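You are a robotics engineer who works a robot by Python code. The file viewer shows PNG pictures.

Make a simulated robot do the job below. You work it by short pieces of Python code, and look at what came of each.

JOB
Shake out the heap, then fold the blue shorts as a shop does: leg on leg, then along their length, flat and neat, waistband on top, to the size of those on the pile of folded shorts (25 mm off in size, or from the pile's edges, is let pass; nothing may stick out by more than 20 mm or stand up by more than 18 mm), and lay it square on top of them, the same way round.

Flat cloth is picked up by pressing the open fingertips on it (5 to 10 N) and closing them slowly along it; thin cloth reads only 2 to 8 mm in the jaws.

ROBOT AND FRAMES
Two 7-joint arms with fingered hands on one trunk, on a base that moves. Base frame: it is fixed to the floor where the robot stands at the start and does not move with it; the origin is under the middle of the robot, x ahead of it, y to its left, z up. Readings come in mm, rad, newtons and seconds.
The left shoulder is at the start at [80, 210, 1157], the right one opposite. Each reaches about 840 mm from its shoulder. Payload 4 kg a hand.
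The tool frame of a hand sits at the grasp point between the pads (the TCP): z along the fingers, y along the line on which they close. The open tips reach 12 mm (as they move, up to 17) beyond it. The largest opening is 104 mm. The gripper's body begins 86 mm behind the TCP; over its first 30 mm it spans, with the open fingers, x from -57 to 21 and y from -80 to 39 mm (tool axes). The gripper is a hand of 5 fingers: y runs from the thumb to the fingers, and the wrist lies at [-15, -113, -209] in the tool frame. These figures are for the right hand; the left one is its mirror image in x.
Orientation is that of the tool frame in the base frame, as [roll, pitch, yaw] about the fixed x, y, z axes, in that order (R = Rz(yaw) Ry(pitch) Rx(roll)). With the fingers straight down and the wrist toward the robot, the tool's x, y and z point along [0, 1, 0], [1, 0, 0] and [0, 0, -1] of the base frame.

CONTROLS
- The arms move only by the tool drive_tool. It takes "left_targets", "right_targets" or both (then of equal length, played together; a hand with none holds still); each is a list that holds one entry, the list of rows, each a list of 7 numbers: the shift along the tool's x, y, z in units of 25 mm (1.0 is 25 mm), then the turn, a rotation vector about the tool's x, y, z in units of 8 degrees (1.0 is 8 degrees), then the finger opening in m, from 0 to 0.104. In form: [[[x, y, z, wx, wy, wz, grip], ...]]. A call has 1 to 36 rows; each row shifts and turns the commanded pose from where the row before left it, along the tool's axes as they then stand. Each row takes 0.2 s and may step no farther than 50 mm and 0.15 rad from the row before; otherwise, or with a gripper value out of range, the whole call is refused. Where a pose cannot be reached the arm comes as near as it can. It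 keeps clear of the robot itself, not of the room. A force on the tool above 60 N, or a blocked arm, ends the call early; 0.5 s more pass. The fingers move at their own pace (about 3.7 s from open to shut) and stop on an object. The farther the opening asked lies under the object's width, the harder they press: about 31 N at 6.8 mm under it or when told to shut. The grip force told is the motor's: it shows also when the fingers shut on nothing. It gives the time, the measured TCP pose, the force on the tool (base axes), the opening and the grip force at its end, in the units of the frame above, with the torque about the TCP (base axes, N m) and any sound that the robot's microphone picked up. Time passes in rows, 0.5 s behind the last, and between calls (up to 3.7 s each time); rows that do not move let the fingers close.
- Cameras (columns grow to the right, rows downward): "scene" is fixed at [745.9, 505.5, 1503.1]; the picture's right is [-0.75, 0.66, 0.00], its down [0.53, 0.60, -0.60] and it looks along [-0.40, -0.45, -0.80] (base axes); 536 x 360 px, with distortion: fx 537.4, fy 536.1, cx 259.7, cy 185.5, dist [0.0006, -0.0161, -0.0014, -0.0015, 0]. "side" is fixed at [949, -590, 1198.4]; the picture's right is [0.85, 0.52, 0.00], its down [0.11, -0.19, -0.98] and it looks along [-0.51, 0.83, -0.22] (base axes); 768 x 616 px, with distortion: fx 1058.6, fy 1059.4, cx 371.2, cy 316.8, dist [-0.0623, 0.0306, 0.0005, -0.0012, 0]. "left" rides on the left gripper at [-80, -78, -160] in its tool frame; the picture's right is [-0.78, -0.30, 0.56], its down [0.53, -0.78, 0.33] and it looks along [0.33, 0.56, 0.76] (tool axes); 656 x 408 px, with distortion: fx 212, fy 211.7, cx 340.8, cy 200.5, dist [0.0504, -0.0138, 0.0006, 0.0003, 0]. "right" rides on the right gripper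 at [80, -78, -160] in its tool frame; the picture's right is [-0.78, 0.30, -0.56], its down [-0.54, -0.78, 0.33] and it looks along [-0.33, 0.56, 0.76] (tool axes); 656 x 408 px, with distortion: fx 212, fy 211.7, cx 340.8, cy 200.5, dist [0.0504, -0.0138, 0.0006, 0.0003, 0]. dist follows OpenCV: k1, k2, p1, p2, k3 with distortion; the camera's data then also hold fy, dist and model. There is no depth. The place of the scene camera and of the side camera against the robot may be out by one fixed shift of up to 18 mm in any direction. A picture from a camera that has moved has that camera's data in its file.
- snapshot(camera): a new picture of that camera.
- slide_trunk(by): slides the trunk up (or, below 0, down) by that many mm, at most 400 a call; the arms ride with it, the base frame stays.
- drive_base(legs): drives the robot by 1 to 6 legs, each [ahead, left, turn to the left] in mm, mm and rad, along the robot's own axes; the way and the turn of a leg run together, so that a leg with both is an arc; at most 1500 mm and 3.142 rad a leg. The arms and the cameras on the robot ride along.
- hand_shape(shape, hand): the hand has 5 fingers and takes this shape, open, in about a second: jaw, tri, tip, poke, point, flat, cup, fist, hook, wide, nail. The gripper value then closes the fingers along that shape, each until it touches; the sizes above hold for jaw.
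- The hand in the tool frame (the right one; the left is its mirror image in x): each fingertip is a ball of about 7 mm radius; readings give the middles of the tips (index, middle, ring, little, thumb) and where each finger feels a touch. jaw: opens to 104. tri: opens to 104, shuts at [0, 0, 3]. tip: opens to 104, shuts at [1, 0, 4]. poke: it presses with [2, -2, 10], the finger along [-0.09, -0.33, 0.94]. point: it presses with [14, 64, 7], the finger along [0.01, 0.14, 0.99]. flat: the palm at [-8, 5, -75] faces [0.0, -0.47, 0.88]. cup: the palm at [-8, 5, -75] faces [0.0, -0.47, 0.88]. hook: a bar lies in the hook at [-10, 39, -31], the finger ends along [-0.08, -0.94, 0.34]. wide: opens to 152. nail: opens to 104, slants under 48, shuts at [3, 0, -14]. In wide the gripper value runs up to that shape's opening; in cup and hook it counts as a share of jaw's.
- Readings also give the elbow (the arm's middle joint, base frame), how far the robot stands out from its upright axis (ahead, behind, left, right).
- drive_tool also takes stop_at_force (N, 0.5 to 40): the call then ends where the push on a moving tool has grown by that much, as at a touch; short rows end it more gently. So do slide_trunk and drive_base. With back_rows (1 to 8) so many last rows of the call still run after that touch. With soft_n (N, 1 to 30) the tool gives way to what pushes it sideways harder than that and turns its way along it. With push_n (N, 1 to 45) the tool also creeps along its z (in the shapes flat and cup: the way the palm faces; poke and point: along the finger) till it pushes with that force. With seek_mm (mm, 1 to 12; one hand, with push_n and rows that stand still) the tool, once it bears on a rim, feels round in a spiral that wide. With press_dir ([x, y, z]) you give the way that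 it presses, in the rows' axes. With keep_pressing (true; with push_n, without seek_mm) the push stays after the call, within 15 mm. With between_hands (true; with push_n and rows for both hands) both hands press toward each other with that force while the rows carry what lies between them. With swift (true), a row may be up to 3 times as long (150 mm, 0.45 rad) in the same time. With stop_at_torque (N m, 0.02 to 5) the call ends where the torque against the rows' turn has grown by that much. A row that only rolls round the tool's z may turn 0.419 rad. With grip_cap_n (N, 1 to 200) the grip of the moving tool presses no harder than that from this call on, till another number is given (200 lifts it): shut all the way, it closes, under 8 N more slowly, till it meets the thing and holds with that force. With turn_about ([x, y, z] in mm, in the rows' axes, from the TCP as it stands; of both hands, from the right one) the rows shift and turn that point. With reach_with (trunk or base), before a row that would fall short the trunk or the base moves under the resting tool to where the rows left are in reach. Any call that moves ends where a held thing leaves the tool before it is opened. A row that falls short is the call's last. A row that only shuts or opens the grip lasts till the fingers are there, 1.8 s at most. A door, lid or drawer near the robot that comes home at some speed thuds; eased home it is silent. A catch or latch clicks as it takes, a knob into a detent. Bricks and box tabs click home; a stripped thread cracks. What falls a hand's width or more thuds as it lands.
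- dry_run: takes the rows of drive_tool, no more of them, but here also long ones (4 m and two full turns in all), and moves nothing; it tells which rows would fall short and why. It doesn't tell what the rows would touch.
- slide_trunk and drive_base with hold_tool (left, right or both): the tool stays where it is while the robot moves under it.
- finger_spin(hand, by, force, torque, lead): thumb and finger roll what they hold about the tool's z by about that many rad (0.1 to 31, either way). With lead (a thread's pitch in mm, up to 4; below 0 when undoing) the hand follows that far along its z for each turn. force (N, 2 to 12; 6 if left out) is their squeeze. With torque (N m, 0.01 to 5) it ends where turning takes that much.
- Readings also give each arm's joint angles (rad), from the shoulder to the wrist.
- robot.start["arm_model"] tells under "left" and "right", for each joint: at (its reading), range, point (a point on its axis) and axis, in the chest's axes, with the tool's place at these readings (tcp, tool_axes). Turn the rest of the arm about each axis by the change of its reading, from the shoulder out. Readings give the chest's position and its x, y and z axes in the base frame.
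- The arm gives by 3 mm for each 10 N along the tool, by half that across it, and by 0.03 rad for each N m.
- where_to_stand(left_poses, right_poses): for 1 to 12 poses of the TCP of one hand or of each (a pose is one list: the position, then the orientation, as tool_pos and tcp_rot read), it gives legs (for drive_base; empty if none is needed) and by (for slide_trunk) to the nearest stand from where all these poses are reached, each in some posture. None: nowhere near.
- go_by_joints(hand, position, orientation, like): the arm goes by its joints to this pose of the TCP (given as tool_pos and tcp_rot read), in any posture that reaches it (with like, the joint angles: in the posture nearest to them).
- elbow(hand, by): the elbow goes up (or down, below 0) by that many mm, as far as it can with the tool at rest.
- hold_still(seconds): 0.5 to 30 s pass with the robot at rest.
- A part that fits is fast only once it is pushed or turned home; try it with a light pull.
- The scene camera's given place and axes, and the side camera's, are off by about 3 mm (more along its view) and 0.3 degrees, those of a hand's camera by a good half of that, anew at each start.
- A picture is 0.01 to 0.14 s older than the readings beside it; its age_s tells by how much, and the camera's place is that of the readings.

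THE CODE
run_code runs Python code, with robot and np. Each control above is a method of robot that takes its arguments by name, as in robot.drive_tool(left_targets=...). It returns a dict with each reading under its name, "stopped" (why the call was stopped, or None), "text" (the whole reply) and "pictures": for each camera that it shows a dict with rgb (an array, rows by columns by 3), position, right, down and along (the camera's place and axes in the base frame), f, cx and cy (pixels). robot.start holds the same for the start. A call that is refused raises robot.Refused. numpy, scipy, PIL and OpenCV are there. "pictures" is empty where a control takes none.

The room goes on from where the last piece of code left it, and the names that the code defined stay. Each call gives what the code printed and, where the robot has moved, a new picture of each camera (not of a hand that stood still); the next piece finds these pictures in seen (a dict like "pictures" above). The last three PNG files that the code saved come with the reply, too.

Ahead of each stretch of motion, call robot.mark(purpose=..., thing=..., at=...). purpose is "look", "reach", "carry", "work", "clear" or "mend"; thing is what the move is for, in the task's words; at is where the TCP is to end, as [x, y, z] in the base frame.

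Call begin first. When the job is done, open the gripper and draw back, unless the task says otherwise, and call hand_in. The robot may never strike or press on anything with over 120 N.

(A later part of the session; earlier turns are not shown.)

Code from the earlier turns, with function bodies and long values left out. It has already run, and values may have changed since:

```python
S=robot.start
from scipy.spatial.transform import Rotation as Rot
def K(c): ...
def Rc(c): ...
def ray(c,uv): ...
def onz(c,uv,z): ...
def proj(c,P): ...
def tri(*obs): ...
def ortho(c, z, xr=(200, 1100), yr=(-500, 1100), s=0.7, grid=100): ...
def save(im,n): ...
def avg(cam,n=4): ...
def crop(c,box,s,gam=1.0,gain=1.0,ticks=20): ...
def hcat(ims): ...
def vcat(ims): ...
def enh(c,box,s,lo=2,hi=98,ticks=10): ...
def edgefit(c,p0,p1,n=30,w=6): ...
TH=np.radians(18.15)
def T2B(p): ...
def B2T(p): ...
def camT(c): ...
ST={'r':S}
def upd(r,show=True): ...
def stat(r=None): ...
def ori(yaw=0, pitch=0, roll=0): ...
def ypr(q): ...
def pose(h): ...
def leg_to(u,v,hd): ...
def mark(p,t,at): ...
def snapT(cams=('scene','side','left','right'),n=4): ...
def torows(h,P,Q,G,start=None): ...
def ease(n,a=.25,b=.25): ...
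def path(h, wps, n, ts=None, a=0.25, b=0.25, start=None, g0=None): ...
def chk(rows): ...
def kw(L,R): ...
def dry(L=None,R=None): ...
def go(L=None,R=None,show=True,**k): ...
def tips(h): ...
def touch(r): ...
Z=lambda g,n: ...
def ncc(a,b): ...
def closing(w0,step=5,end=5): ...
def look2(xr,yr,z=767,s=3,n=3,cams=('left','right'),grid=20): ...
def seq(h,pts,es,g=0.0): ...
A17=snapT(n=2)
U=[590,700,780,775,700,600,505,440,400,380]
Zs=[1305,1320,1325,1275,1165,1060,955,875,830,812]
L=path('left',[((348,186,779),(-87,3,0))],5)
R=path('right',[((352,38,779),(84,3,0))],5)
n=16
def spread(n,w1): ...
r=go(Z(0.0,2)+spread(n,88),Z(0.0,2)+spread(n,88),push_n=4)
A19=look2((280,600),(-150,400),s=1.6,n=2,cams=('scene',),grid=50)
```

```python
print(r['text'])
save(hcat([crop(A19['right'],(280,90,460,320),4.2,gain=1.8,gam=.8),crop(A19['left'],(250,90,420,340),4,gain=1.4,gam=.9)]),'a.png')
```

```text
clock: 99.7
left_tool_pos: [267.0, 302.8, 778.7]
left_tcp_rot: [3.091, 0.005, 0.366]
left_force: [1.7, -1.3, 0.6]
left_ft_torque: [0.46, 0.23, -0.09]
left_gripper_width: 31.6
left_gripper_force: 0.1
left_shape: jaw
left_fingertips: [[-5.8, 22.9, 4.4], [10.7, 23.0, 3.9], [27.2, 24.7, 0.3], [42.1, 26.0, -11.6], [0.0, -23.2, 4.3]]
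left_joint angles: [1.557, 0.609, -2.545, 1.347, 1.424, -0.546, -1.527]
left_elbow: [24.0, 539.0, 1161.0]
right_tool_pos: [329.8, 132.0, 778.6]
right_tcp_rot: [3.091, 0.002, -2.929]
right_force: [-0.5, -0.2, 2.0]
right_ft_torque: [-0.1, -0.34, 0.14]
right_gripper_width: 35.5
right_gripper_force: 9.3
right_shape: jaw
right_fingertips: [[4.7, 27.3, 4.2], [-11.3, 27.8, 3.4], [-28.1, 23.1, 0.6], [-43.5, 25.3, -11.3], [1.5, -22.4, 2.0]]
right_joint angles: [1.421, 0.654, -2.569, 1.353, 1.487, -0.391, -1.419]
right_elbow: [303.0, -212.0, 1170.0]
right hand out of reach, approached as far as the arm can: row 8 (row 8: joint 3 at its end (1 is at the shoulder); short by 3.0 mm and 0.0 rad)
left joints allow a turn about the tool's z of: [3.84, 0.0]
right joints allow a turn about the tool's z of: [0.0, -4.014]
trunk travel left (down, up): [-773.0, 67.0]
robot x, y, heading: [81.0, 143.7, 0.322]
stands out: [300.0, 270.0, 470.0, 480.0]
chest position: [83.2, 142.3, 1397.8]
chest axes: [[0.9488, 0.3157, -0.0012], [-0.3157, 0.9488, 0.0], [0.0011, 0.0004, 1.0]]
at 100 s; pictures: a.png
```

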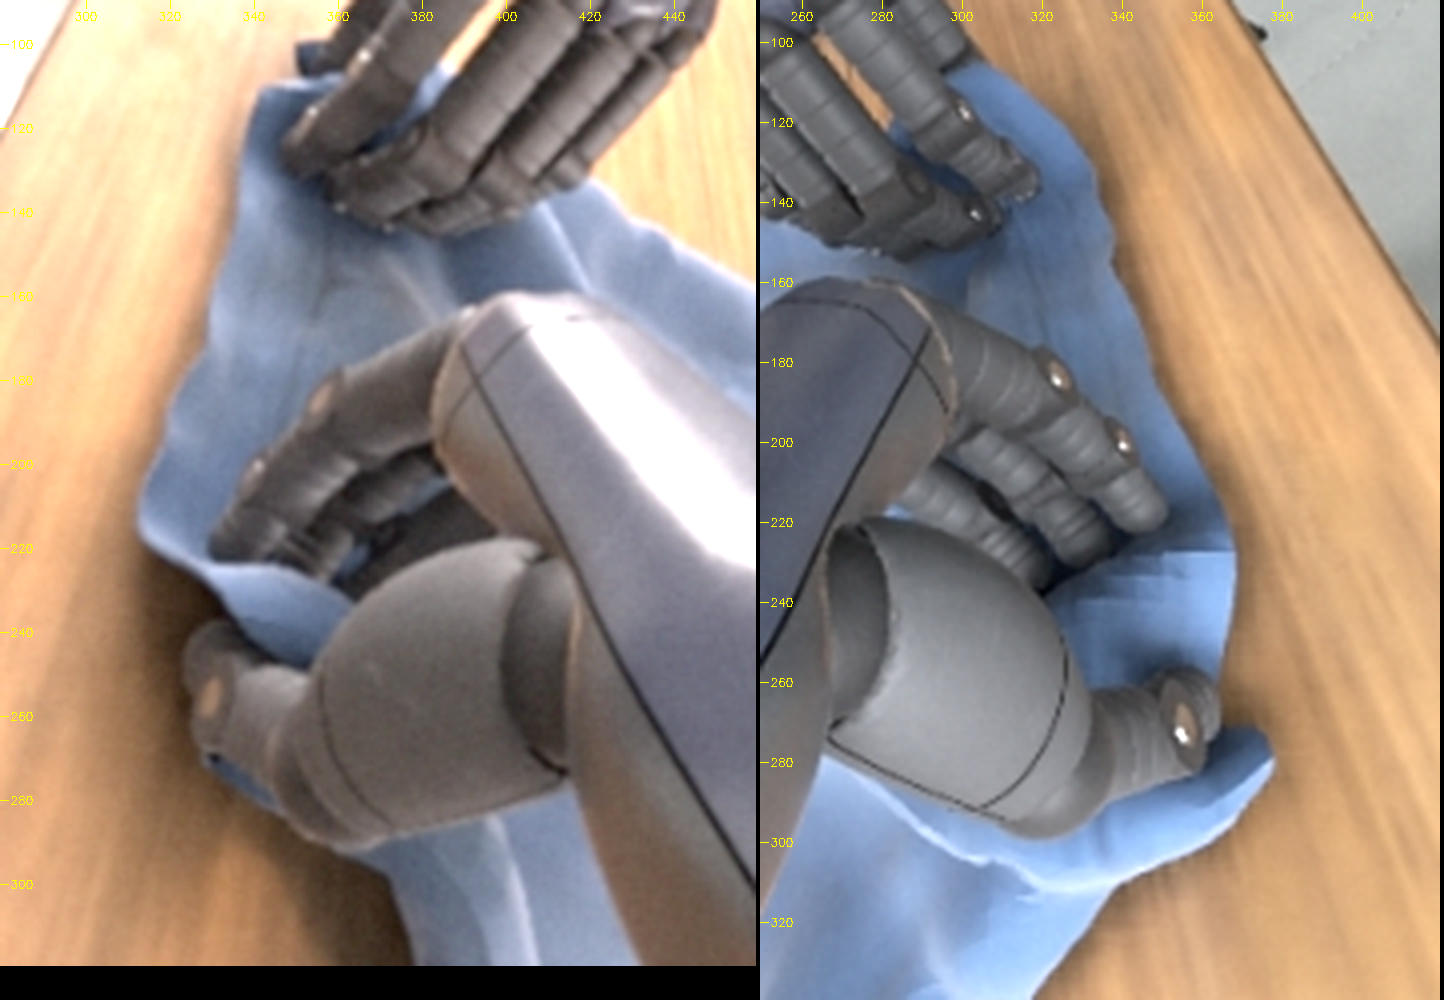

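```python
AM=S['arm_model']
def fk(h,q,full=False):
    m=AM[h];Rm=np.eye(3);t=np.zeros(3);pts=[];axs=[]
    for i in range(7):
        a=np.array(m['axis'][i]);a=a/np.linalg.norm(a);p=np.array(m['point'][i]);pts.append(Rm@p+t);axs.append(Rm@a)
        th=q[i]-m['at'][i];Kx=np.array([[0,-a[2],a[1]],[a[2],0,-a[0]],[-a[1],a[0],0]]);Ri=np.eye(3)+np.sin(th)*Kx+(1-np.cos(th))*Kx@Kx
        t=t+Rm@(p-Ri@p);Rm=Rm@Ri
    P=Rm@np.array(m['tcp'])+t;Q=Rm@np.array(m['tool_axes']).T
    return (P,Q,np.array(pts),np.array(axs)) if full else (P,Q)
def basenow():
    R=ST['r'];b=R['robot x, y, heading'];c=B2T(R['chest position']);return (c[0],c[1],np.degrees(b[2]-TH),c[2])
def ik(h,p,q,base,q0,pref=None,it=60):
    Rb=Rot.from_euler('z',base[2],degrees=True);pt=Rb.inv().apply(np.array(p)-[base[0],base[1],base[3]]);Qt=(Rb.inv()*q).as_matrix()
    rg=np.array(AM[h]['range']);x=np.array(q0,float)
    for k in range(it):
        P,Q,pts,axs=fk(h,x,True);e=np.r_[(pt-P)/300,Rot.from_matrix(Qt@Q.T).as_rotvec()]
        if np.linalg.norm(e)<2e-3 and (pref is None or k>12):break
        J=np.vstack([np.cross(axs,P-pts).T/300,axs.T])
        for rep in range(3):
            Ji=J.T@np.linalg.inv(J@J.T+1e-3*np.eye(6));d=Ji@e
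            if pref is not None and k<12:
                z=(x-rg.mean(1))/((rg[:,1]-rg[:,0])/2);d=d+(np.eye(7)-Ji@J)@(-pref*z**5)
            hit=((x<=rg[:,0]+1e-6)&(d<0))|((x>=rg[:,1]-1e-6)&(d>0))
            if not hit.any() or not J[:,hit].any():break
            J[:,hit]=0
        d*=min(1,.4/np.abs(d).max());x=np.clip(x+d,rg[:,0],rg[:,1])
    P,Q,pts,axs=fk(h,x,True);err=np.linalg.norm(np.r_[(pt-P),300*Rot.from_matrix(Qt@Q.T).as_rotvec()])
    return x,err,Rb.apply(pts)+[base[0],base[1],base[3]]
_old=stat
def stat(r=None):
    _old(r);r=r or ST['r']
    for l in r.get('text','').split('\n'):
        if any(w in l for w in ['out of reach','sound','heard','touch','short','bump']):print('!!',l)
    print('q',ST['r']['left_joint angles'],ST['r']['right_joint angles'])
b=basenow();print(b)
for h in ['left','right']:
    P,Q=fk(h,ST['r'][h+'_joint angles']);print(Rot.from_euler('z',b[2],degrees=True).apply(P)+[b[0],b[1],b[3]],pose(h)[0])
    P,Q,pts,axs=fk(h,np.zeros(7),True);print(pts.round(),axs.round(2),P.round(),Q.round(2))
```

```text
(np.float64(123.38759618202427), np.float64(109.30247530784341), np.float64(0.2992410032125083), np.float64(1397.8))
[347.27707212 203.50505397 779.54140133] [348.03916968 204.56191328 778.7       ]
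[[  78.  207.   71.]
 [  78.  207.    1.]
 [  78.  208.  -89.]
 [  58.  208. -299.]
 [  79.  208. -395.]
 [  79.  209. -599.]
 [  79.  209. -669.]] [[-0. -0.  1.]
 [-0. -1. -0.]
 [-0. -0.  1.]
 [ 0. -1. -0.]
 [-0. -0.  1.]
 [ 0. -1. -0.]
 [-0. -0.  1.]] [  44.  194. -835.] [[-0.   0.8 -0.6]
 [ 1.   0.   0. ]
 [ 0.  -0.6 -0.8]]
[354.51871709  21.72114667 779.19862172] [354.50931941  22.69763102 778.6       ]
[[  78. -213.   70.]
 [  78. -212.   -0.]
 [  78. -212.  -90.]
 [  58. -212. -300.]
 [  79. -212. -396.]
 [  79. -211. -600.]
 [  79. -211. -670.]] [[ 0.  0. -1.]
 [ 0. -1. -0.]
 [ 0.  0. -1.]
 [ 0. -1. -0.]
 [ 0.  0. -1.]
 [-0. -1. -0.]
 [ 0.  0. -1.]] [  44. -196. -836.] [[ 0.   0.8 -0.6]
 [ 1.   0.   0. ]
 [ 0.  -0.6 -0.8]]
at 100 s; pictures: none, as the robot has not moved
```

```python
mark('clear','waistband of the blue shorts',[354,22,779])
r=upd(robot.slide_trunk(by=-170,hold_tool='both'))
L=path('left',[((350,240,782),(-85,3,0),70),((365,262,850),(-75,0,0),70),((590,300,980),(-20,0,0),70)],20,ts=[.3,.5,1],a=.1)
R=path('right',[((356,-14,782),(82,3,0),70),((370,-40,850),(72,0,0),70),((590,-80,980),(20,0,0),70)],20,ts=[.3,.5,1],a=.1)
dry(L,R)
```

```text
stopped: None clock 101.1
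left T [348.  204.5 778.7] ypr [-87.2   2.8  -0.3] F [ 2.2 -2.4 -0.7] w 32.0 gf 0.1 elb [ 192.  505. 1161.]
right T [354.4  23.  778.6] ypr [84.2  2.9 -0.1] F [-0.8  0.7  0.1] w 24.2 gf 0.8 elb [ 199. -286. 1161.]
base T [122. 111.] hd 0.3 chest z 1397.6
!! right hand out of reach, approached as far as the arm can: row 1
q [1.557, 0.609, -2.545, 1.347, 1.422, -0.546, -1.525] [1.538, 0.609, -2.56, 1.354, 1.405, -0.473, -1.442]
steps [(np.float64(36.6), np.float64(0.129)), (np.float64(36.0), np.float64(0.122))]
every row is in reach
left fingertips at the last pose, as now bent (base frame): [[491.0, 463.0, 975.0], [491.0, 480.0, 975.0], [493.0, 496.0, 979.0], [495.0, 511.0, 991.0], [444.0, 470.0, 976.0]]
right fingertips at the last pose, as now bent (base frame): [[599.0, 125.0, 976.0], [611.0, 113.0, 976.0], [616.0, 96.0, 980.0], [627.0, 85.0, 992.0], [574.0, 98.0, 977.0]]
at 101 s; pictures: scene, right, side
```

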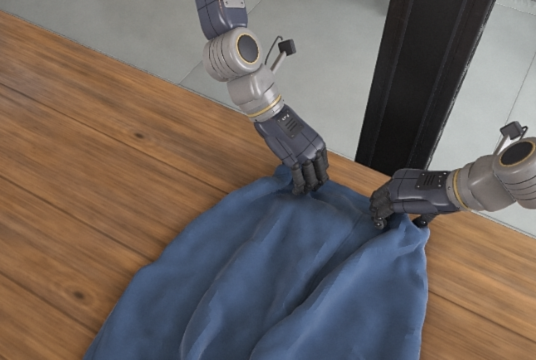

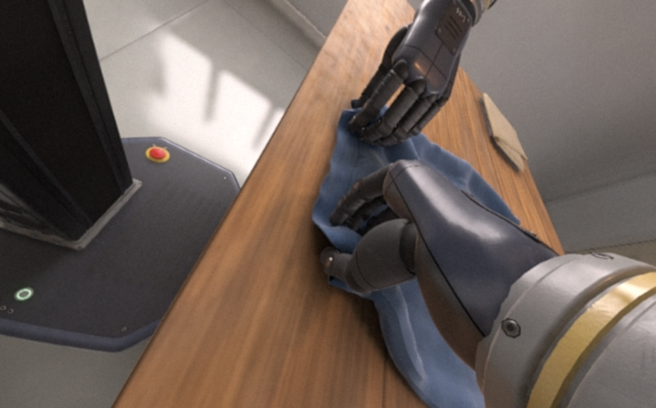

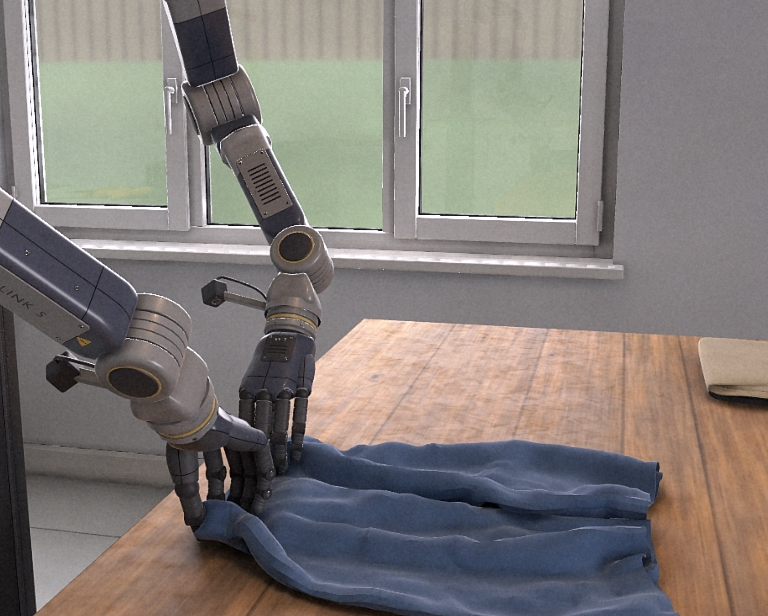

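```python
L=path('left',[((350,240,782),(-85,3,0),70),((365,262,850),(-75,0,0),70),((590,290,1060),(-20,0,0),70)],20,ts=[.3,.5,1],a=.1)
R=path('right',[((356,-14,782),(82,3,0),70),((370,-40,850),(72,0,0),70),((590,-70,1060),(20,0,0),70)],20,ts=[.3,.5,1],a=.1)
print(chk(L),chk(R))
mark('reach','hems of the blue shorts',[590,-70,1060])
r=go(L,R)
A20=look2((260,900),(-220,440),s=1.4,n=3,cams=('left','right'),grid=50)
```

```text
(np.float64(42.3), np.float64(0.129)) (np.float64(41.8), np.float64(0.122))
stopped: None clock 106.1
left T [ 590.7  290.3 1058.8] ypr [-19.9  -0.2  -0.2] F [ 1.  -0.8 -0.5] w 69.4 gf 0.1 elb [ 260.  519. 1180.]
right T [ 589.6  -71.  1059.8] ypr [20.   0.2  0.3] F [-1.5  0.2  0.9] w 69.4 gf 0.1 elb [ 262. -311. 1191.]
base T [122. 111.] hd 0.3 chest z 1397.4
q [1.182, 0.761, -1.55, 1.908, 0.628, -1.203, 0.272] [1.21, 0.812, -1.599, 1.92, 0.648, -1.164, 0.314]
at 106 s; pictures: scene, right, left, side, o.png
```

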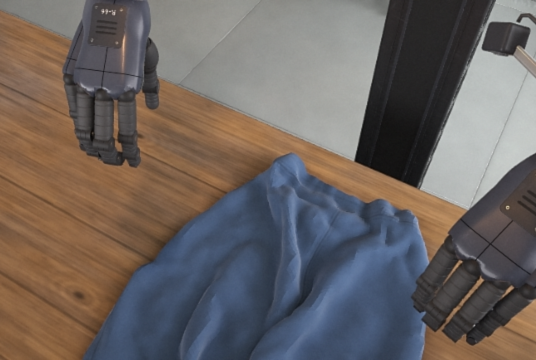

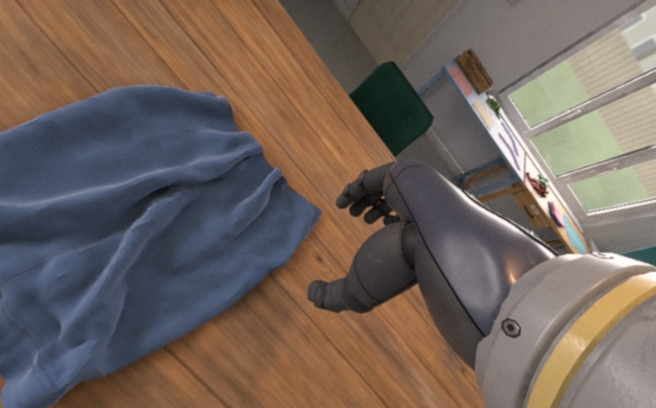

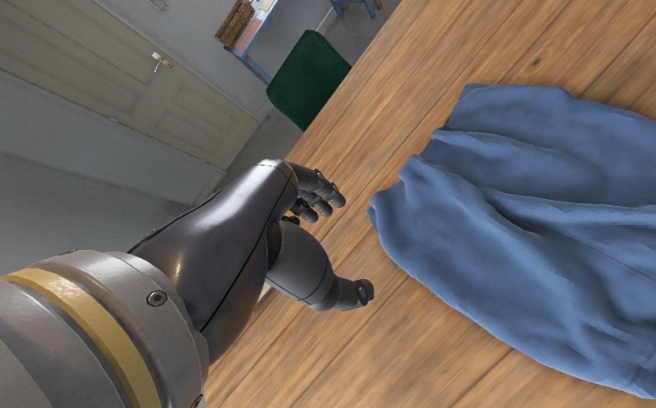

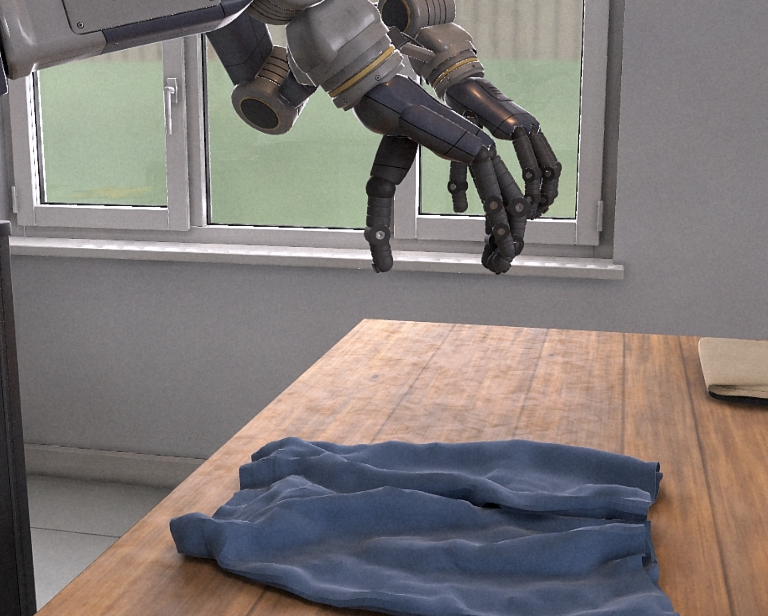

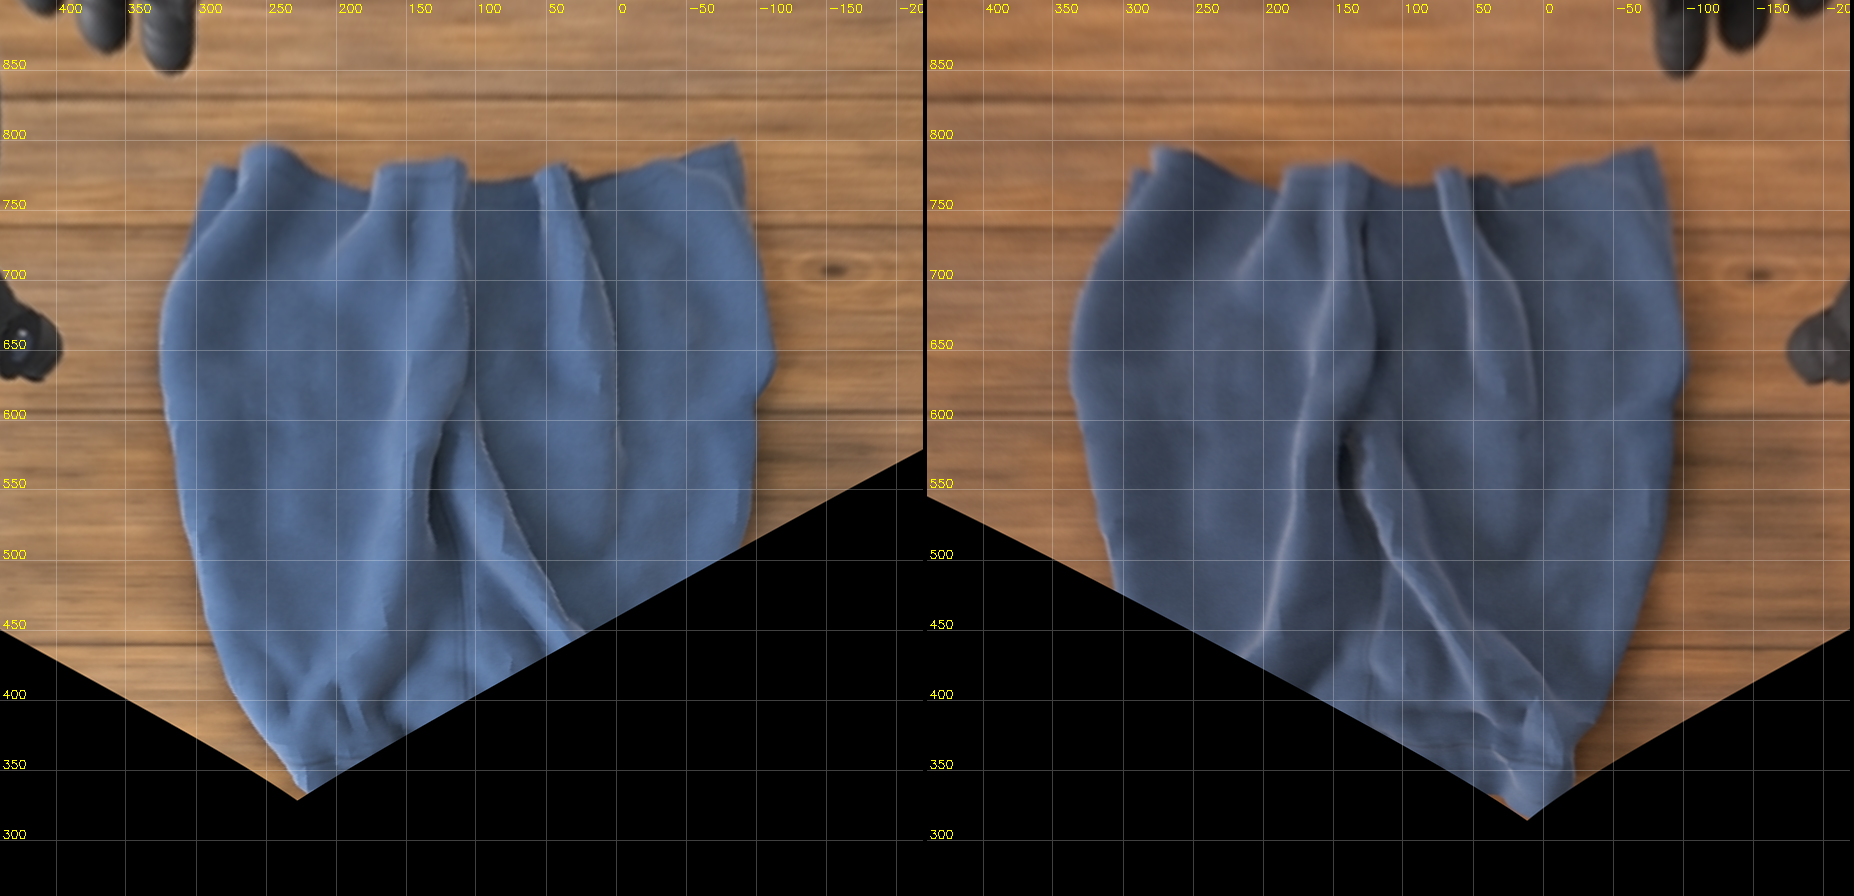

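```python
save(ortho(A20['scene'],770,xr=(280,620),yr=(-140,360),s=3,grid=50),'a.png')
save(crop(A20['side'],(160,420,700,616),3.3,gain=1.8,gam=.8),'b.png')
save(hcat([crop(A20['left'],(355,70,560,290),4,gain=1.3),crop(A20['right'],(120,70,335,290),4,gain=1.6)]),'c.png')
```

```text
at 106 s; pictures: a.png, b.png, c.png
```

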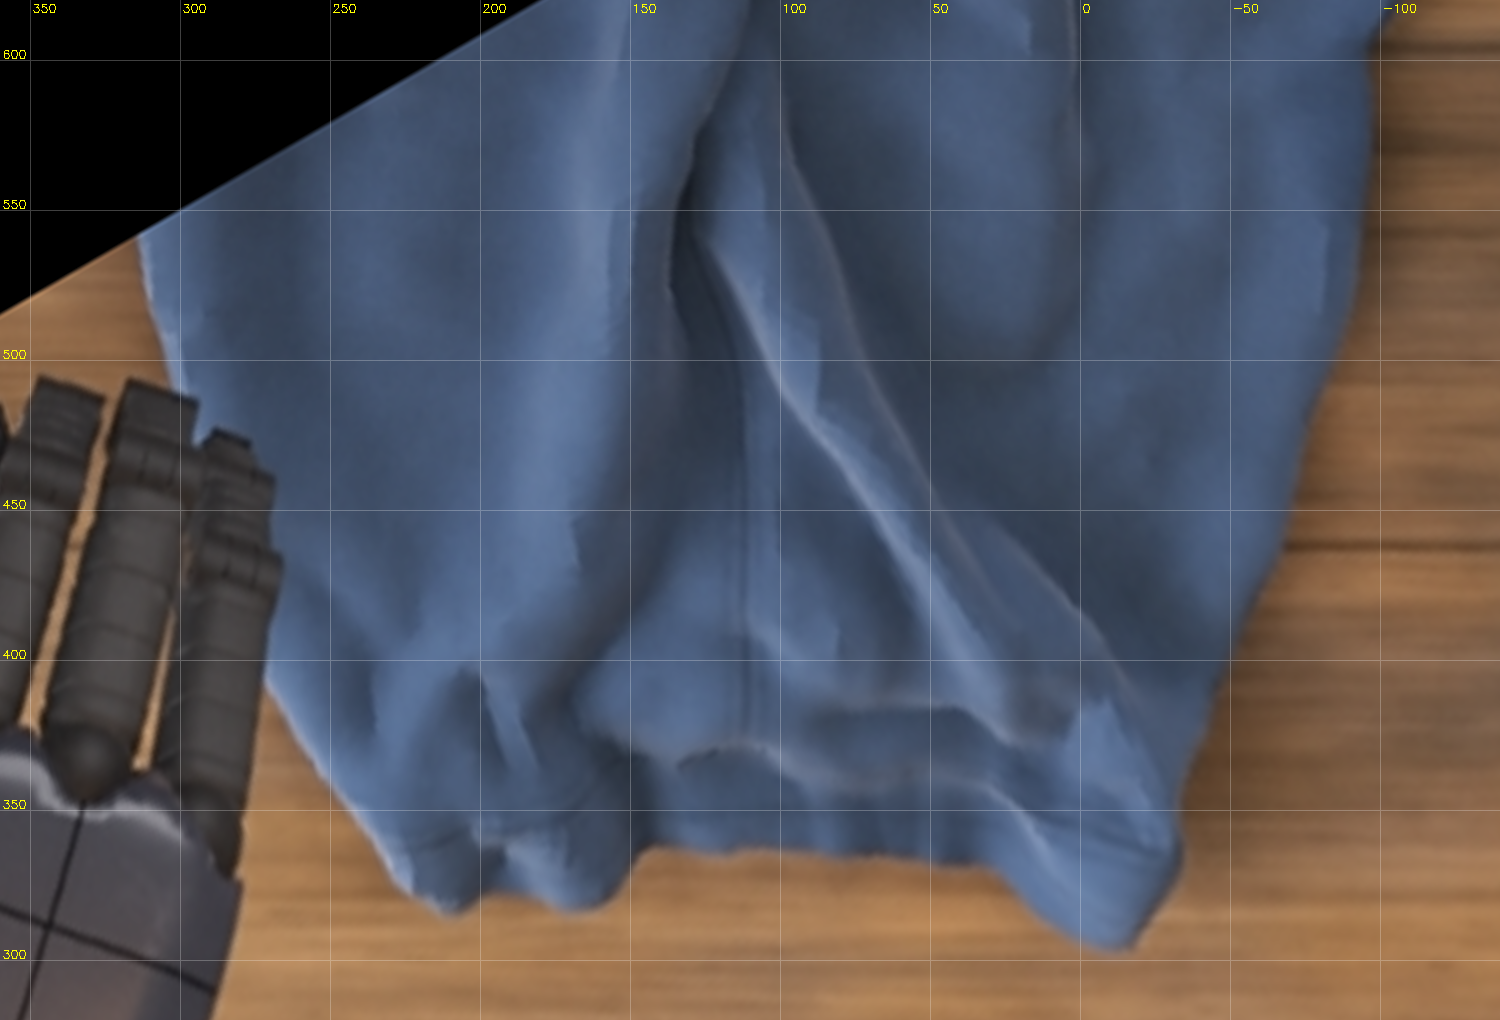

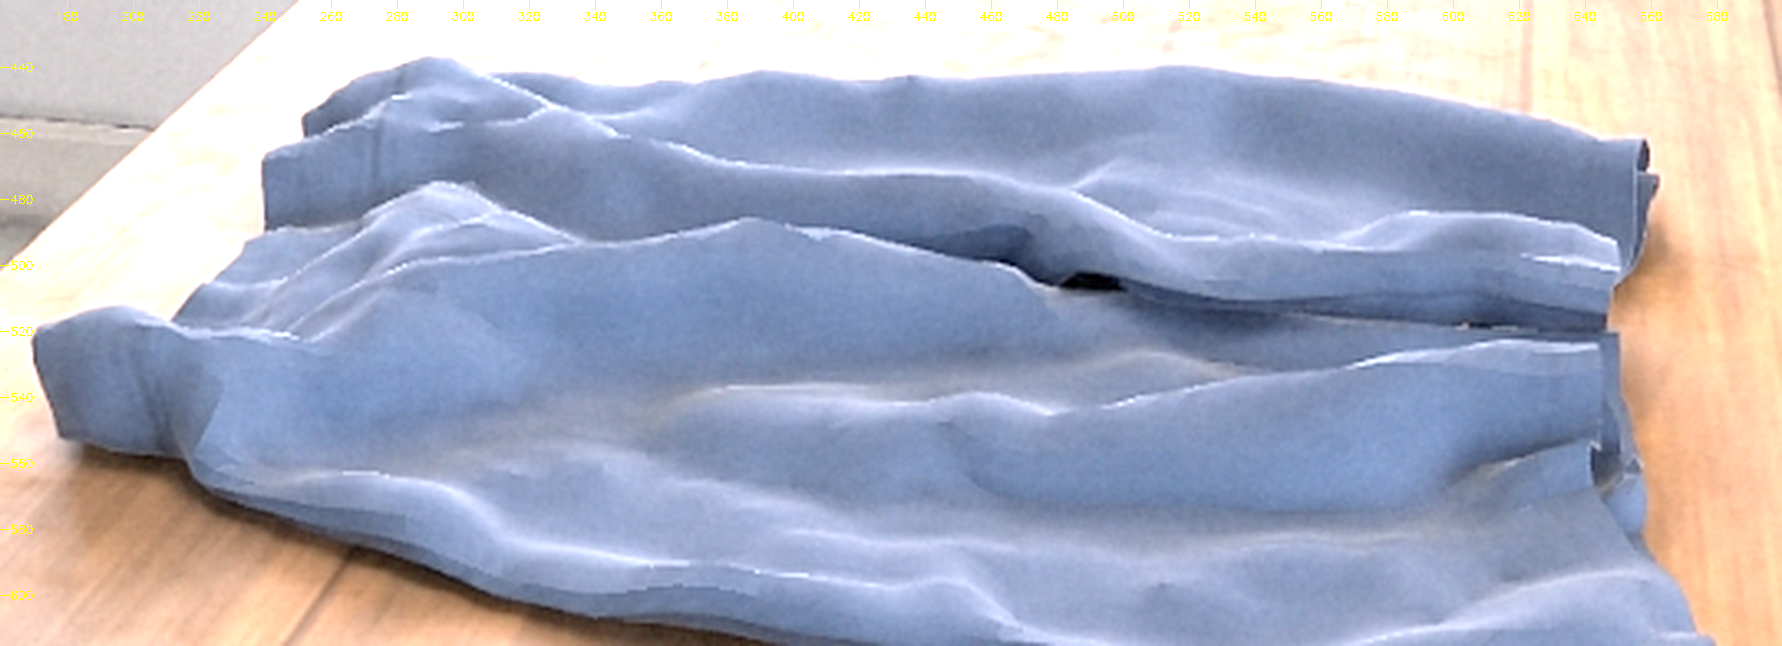

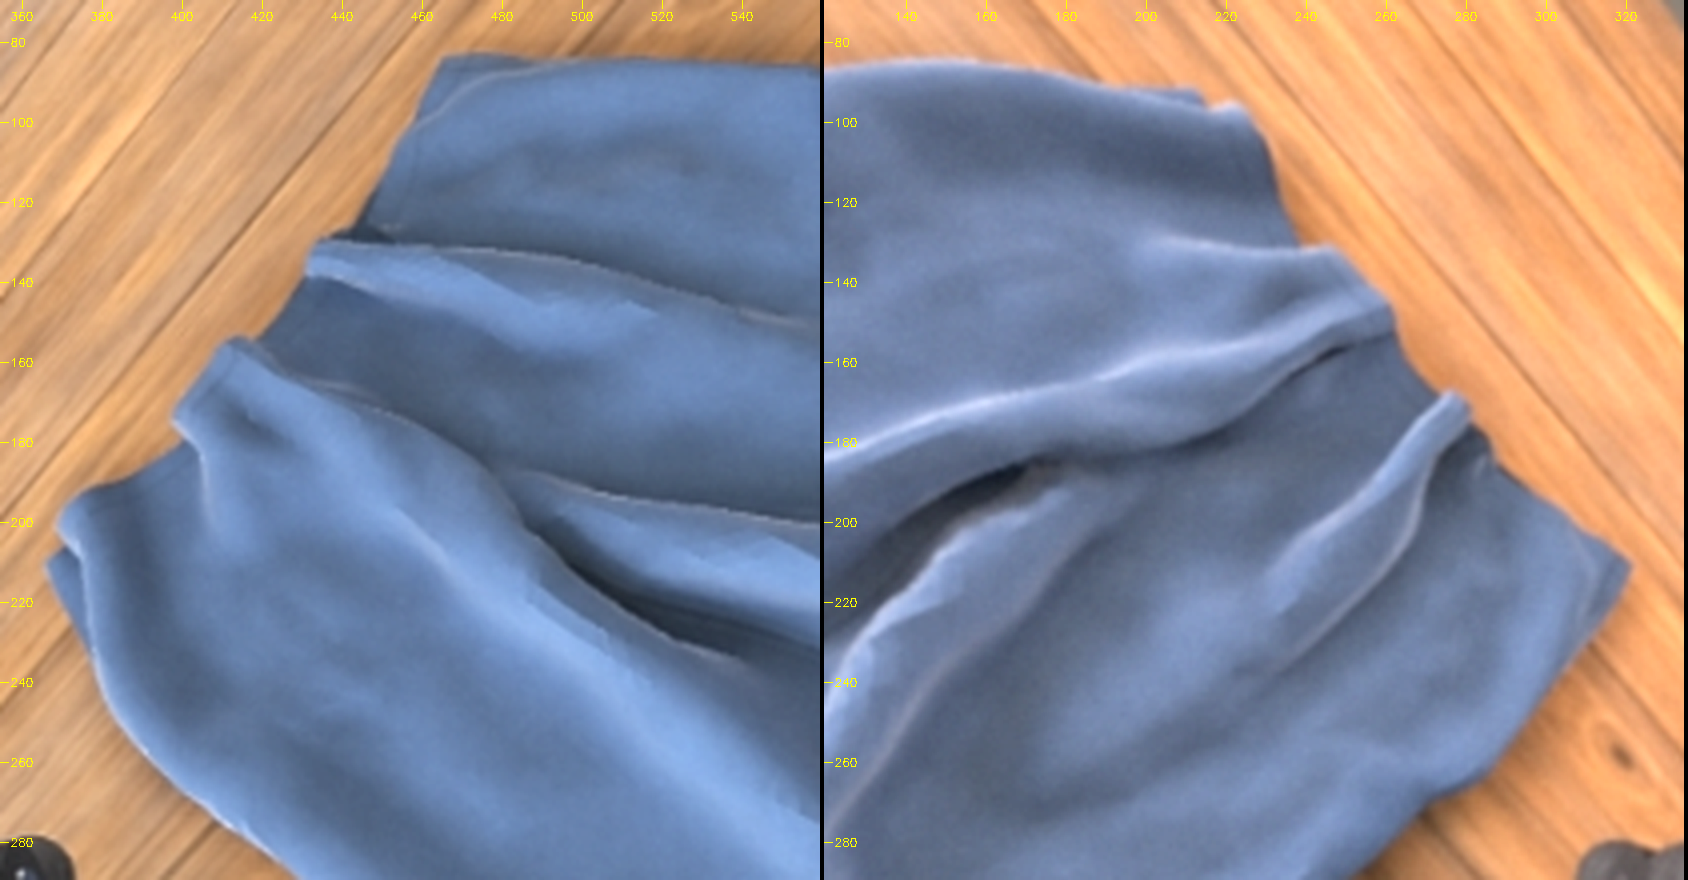

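```python
def tcp_for(h,pt,e,off): return np.array(pt,float)-ori(*e).apply(off)
mark('reach','hems of the blue shorts',[730,-64,815])
r=upd(robot.slide_trunk(by=-160))
eL=(0,-10,-3);eR=(6,-1,0)
pL=tcp_for('left',(764,284,812),eL,[-6,42,4]);pR=tcp_for('right',(772,-55,810),eR,[6,42,4]);print(pL,pR)
L=path('left',[(pL,eL,70)],8);R=path('right',[(pR,eR,70)],8)
r=go(L,R)
A21=look2((600,880),(-160,400),s=1.65,n=2,grid=20)
```

```text
stopped: None clock 108.6
left T [589.9 291.  899.7] ypr [-19.9  -0.2  -0.1] F [ 1.1 -2.   0.1] w 69.4 gf 0.0 elb [ 260.  520. 1021.]
right T [589.8 -70.3 900.2] ypr [20.   0.2  0.2] F [0.9 1.  2.5] w 69.4 gf 0.0 elb [ 263. -310. 1032.]
base T [122. 111.] hd 0.3 chest z 1237.7
q [1.185, 0.766, -1.553, 1.908, 0.632, -1.201, 0.272] [1.204, 0.812, -1.597, 1.918, 0.648, -1.164, 0.316]
[723.27718691 290.20112103 822.91781076] [730.93304014 -65.34936109 814.73239185]
stopped: None clock 110.6
left T [723.9 290.4 822.9] ypr [-0.2 -9.9 -2.9] F [ 1.1 -1.3  0.7] w 69.4 gf 0.0 elb [ 383.  464. 1047.]
right T [730.5 -65.9 814. ] ypr [ 6.  -1.3 -0.1] F [-0.3 -1.   1.8] w 69.4 gf 0.0 elb [ 367. -253. 1037.]
base T [122. 111.] hd 0.3 chest z 1237.3
q [0.583, 0.902, -1.258, 1.147, 0.654, -1.093, 0.529] [0.665, 0.853, -1.363, 1.223, 0.538, -0.93, 0.517]
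at 111 s; pictures: scene, right, left, side, o.png
```

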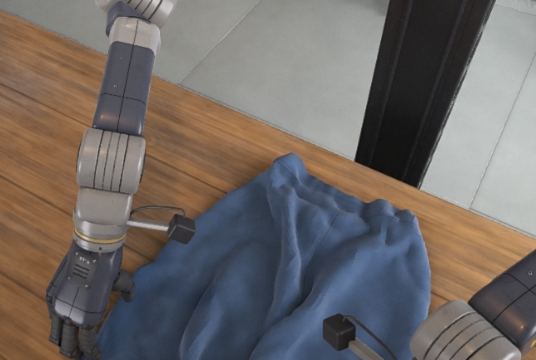

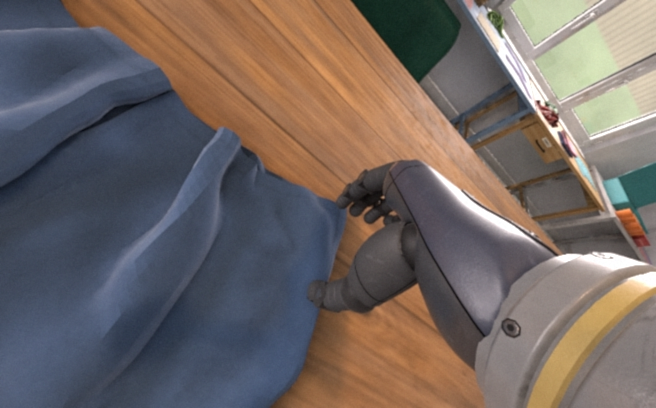

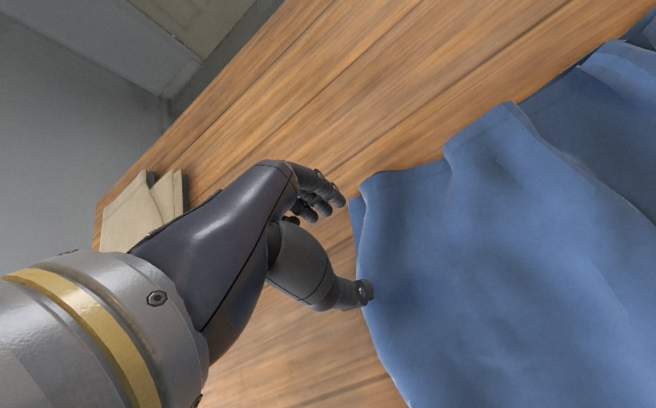

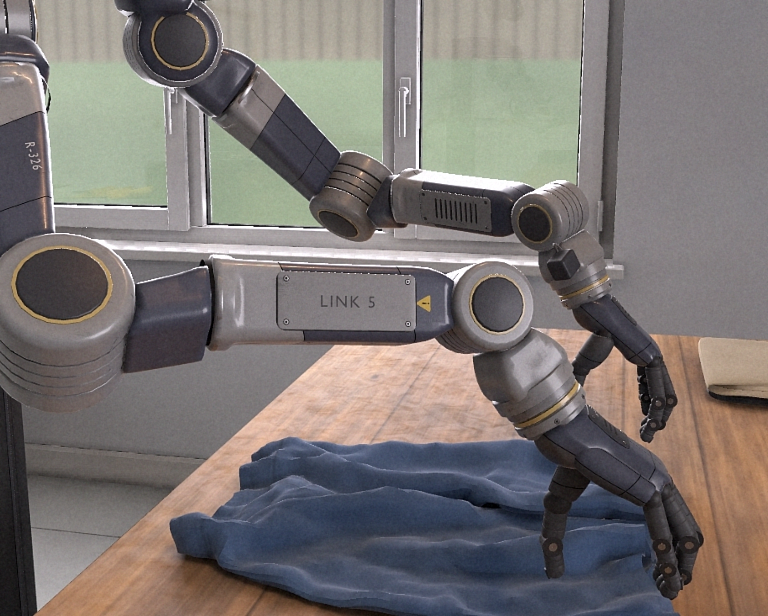

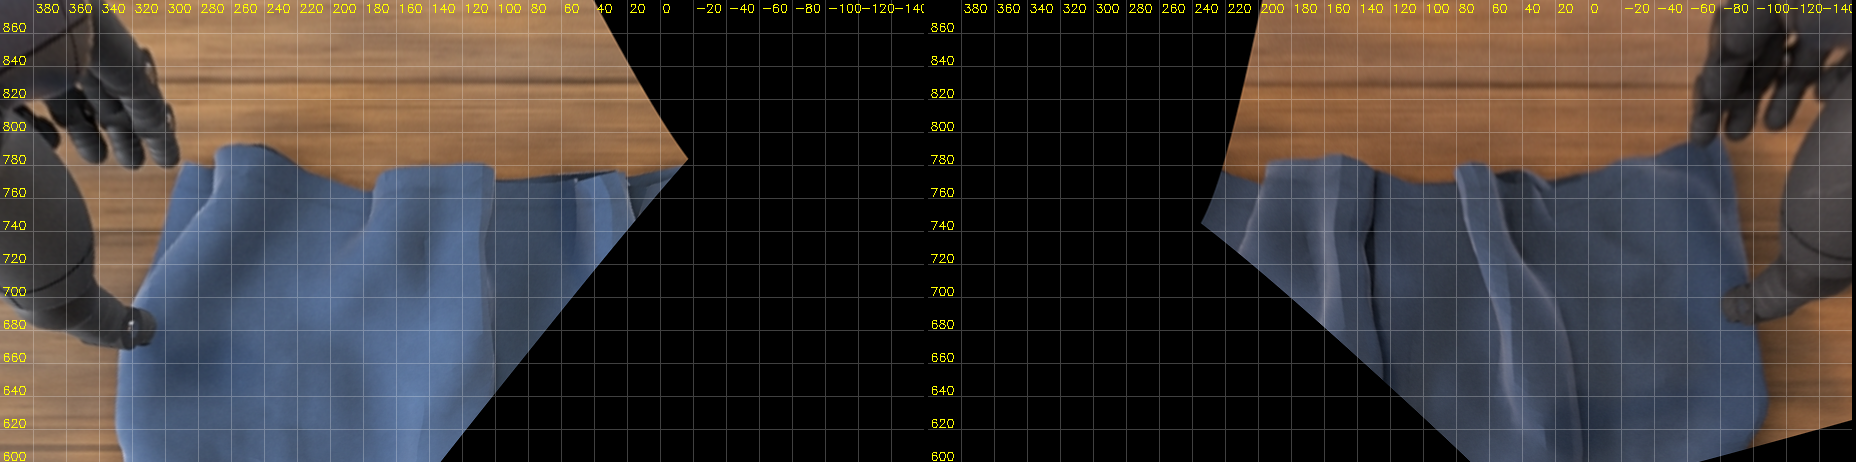

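```python
eL=(0,-10,5);eR=(6,-2,0)
pL=tcp_for('left',(763,281,773),eL,[-6,42,4.5]);pR=tcp_for('right',(770,-55,773),eR,[6,42,4.5])
mark('reach','hems of the blue shorts',pR)
r=go(path('left',[(pL,eL,70)],5),path('right',[(pR,eR,70)],5))
mark('work','smooth the legs of the blue shorts',pR+[5,-85,0])
L=Z(.07,4)+path('left',[(pose('left')[0]+[12,108,0],(-8,-10,5))],11)
R=Z(.07,4)+path('right',[(pose('right')[0]+[5,-85,0],(6,-2,0))],11)
r=go(L,R,push_n=6);print(tips('left').round(),tips('right').round())
A22=look2((400,880),(-230,470),s=1.3,n=2,grid=50)
```

```text
stopped: None clock 112.5
left T [722.6 285.9 785.8] ypr [  0.3 -10.2   4.9] F [ 1.6 -1.1 -0.4] w 69.4 gf 0.0 elb [ 393.  445. 1043.]
right T [729.3 -65.2 778.9] ypr [ 5.6 -1.9 -0.2] F [-0.1 -0.4  3.6] w 69.4 gf 0.0 elb [ 365. -242. 1027.]
base T [122. 111.] hd 0.3 chest z 1237.3
q [0.485, 0.883, -1.307, 1.052, 0.52, -1.072, 0.595] [0.632, 0.808, -1.365, 1.133, 0.501, -0.855, 0.52]
stopped: None clock 116.0
left T [734.6 393.3 780.5] ypr [-8.  -9.5  5.1] F [ 0.6 -2.7  2.3] w 67.5 gf 0.1 elb [ 368.  480. 1046.]
right T [ 734.8 -149.7  774.9] ypr [ 6.6 -1.5  0.2] F [-0.9  3.3  6.7] w 68.6 gf 0.0 elb [ 345. -268. 1032.]
base T [122. 111.] hd 0.3 chest z 1237.4
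q [0.677, 0.899, -1.265, 0.946, 0.723, -0.925, 0.103] [0.785, 0.831, -1.346, 1.052, 0.705, -0.766, 0.206]
[[773. 383. 769.]
 [776. 399. 771.]
 [780. 415. 776.]
 [782. 428. 790.]
 [692. 400. 785.]] [[ 776. -139.  770.]
 [ 778. -156.  770.]
 [ 780. -173.  773.]
 [ 782. -187.  786.]
 [ 692. -155.  773.]]
at 116 s; pictures: scene, right, left, side, o.png
```

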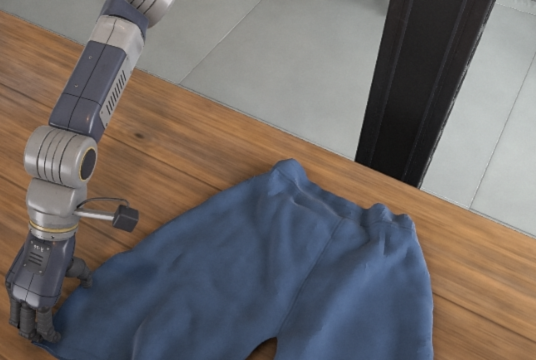

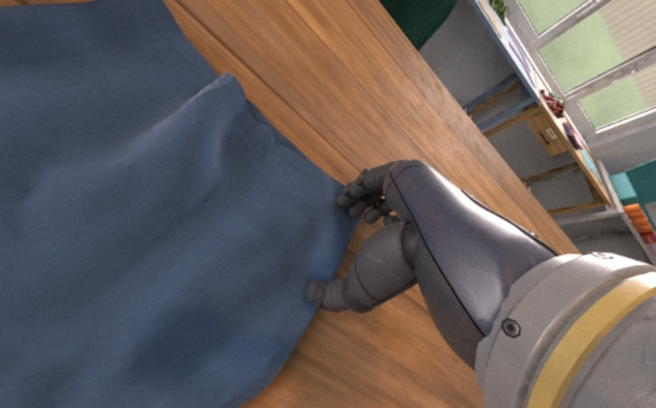

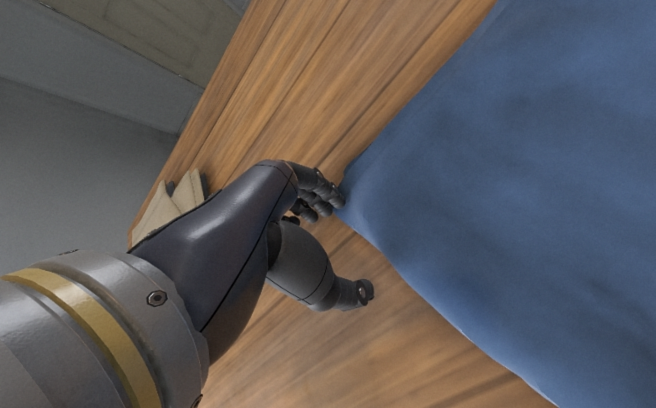

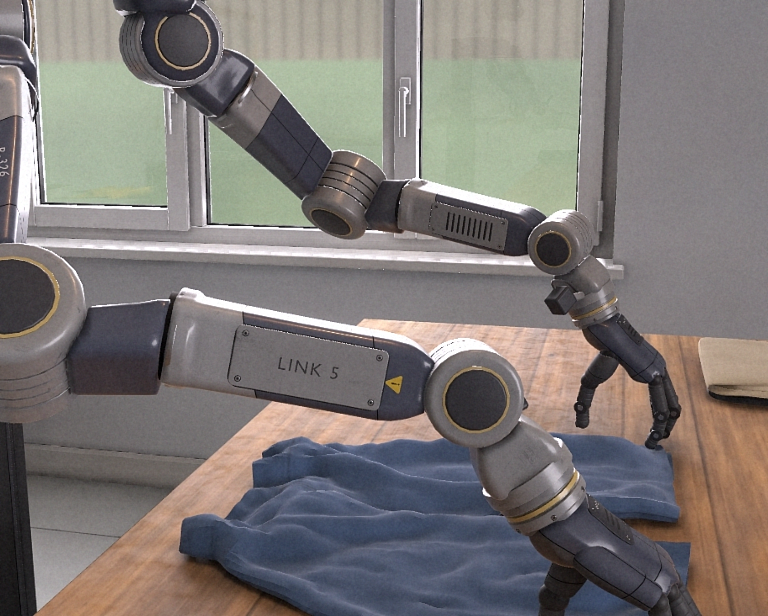

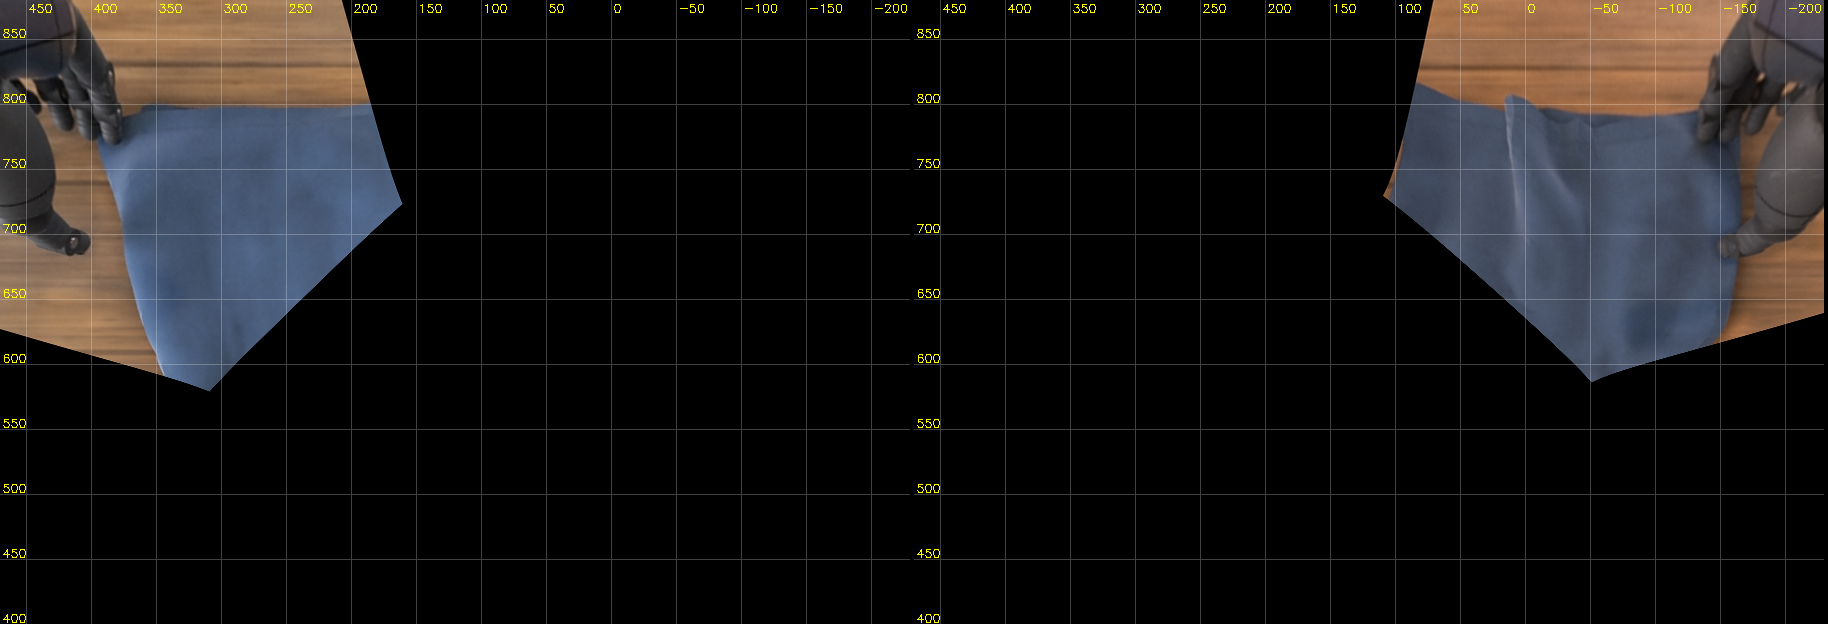

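```python
save(hcat([ortho(A22['scene'],768,xr=(280,860),yr=(-220,440),s=1.4,grid=50),ortho(A22['side'],768,xr=(280,860),yr=(-220,440),s=1.4,grid=50)]),'a.png')
save(crop(A22['side'],(160,420,720,616),3.2,gain=1.8,gam=.8),'b.png')
save(crop(A22['right'],(100,0,400,330),3,gain=2,gam=.9),'c.png')
```

```text
at 116 s; pictures: a.png, b.png, c.png
```

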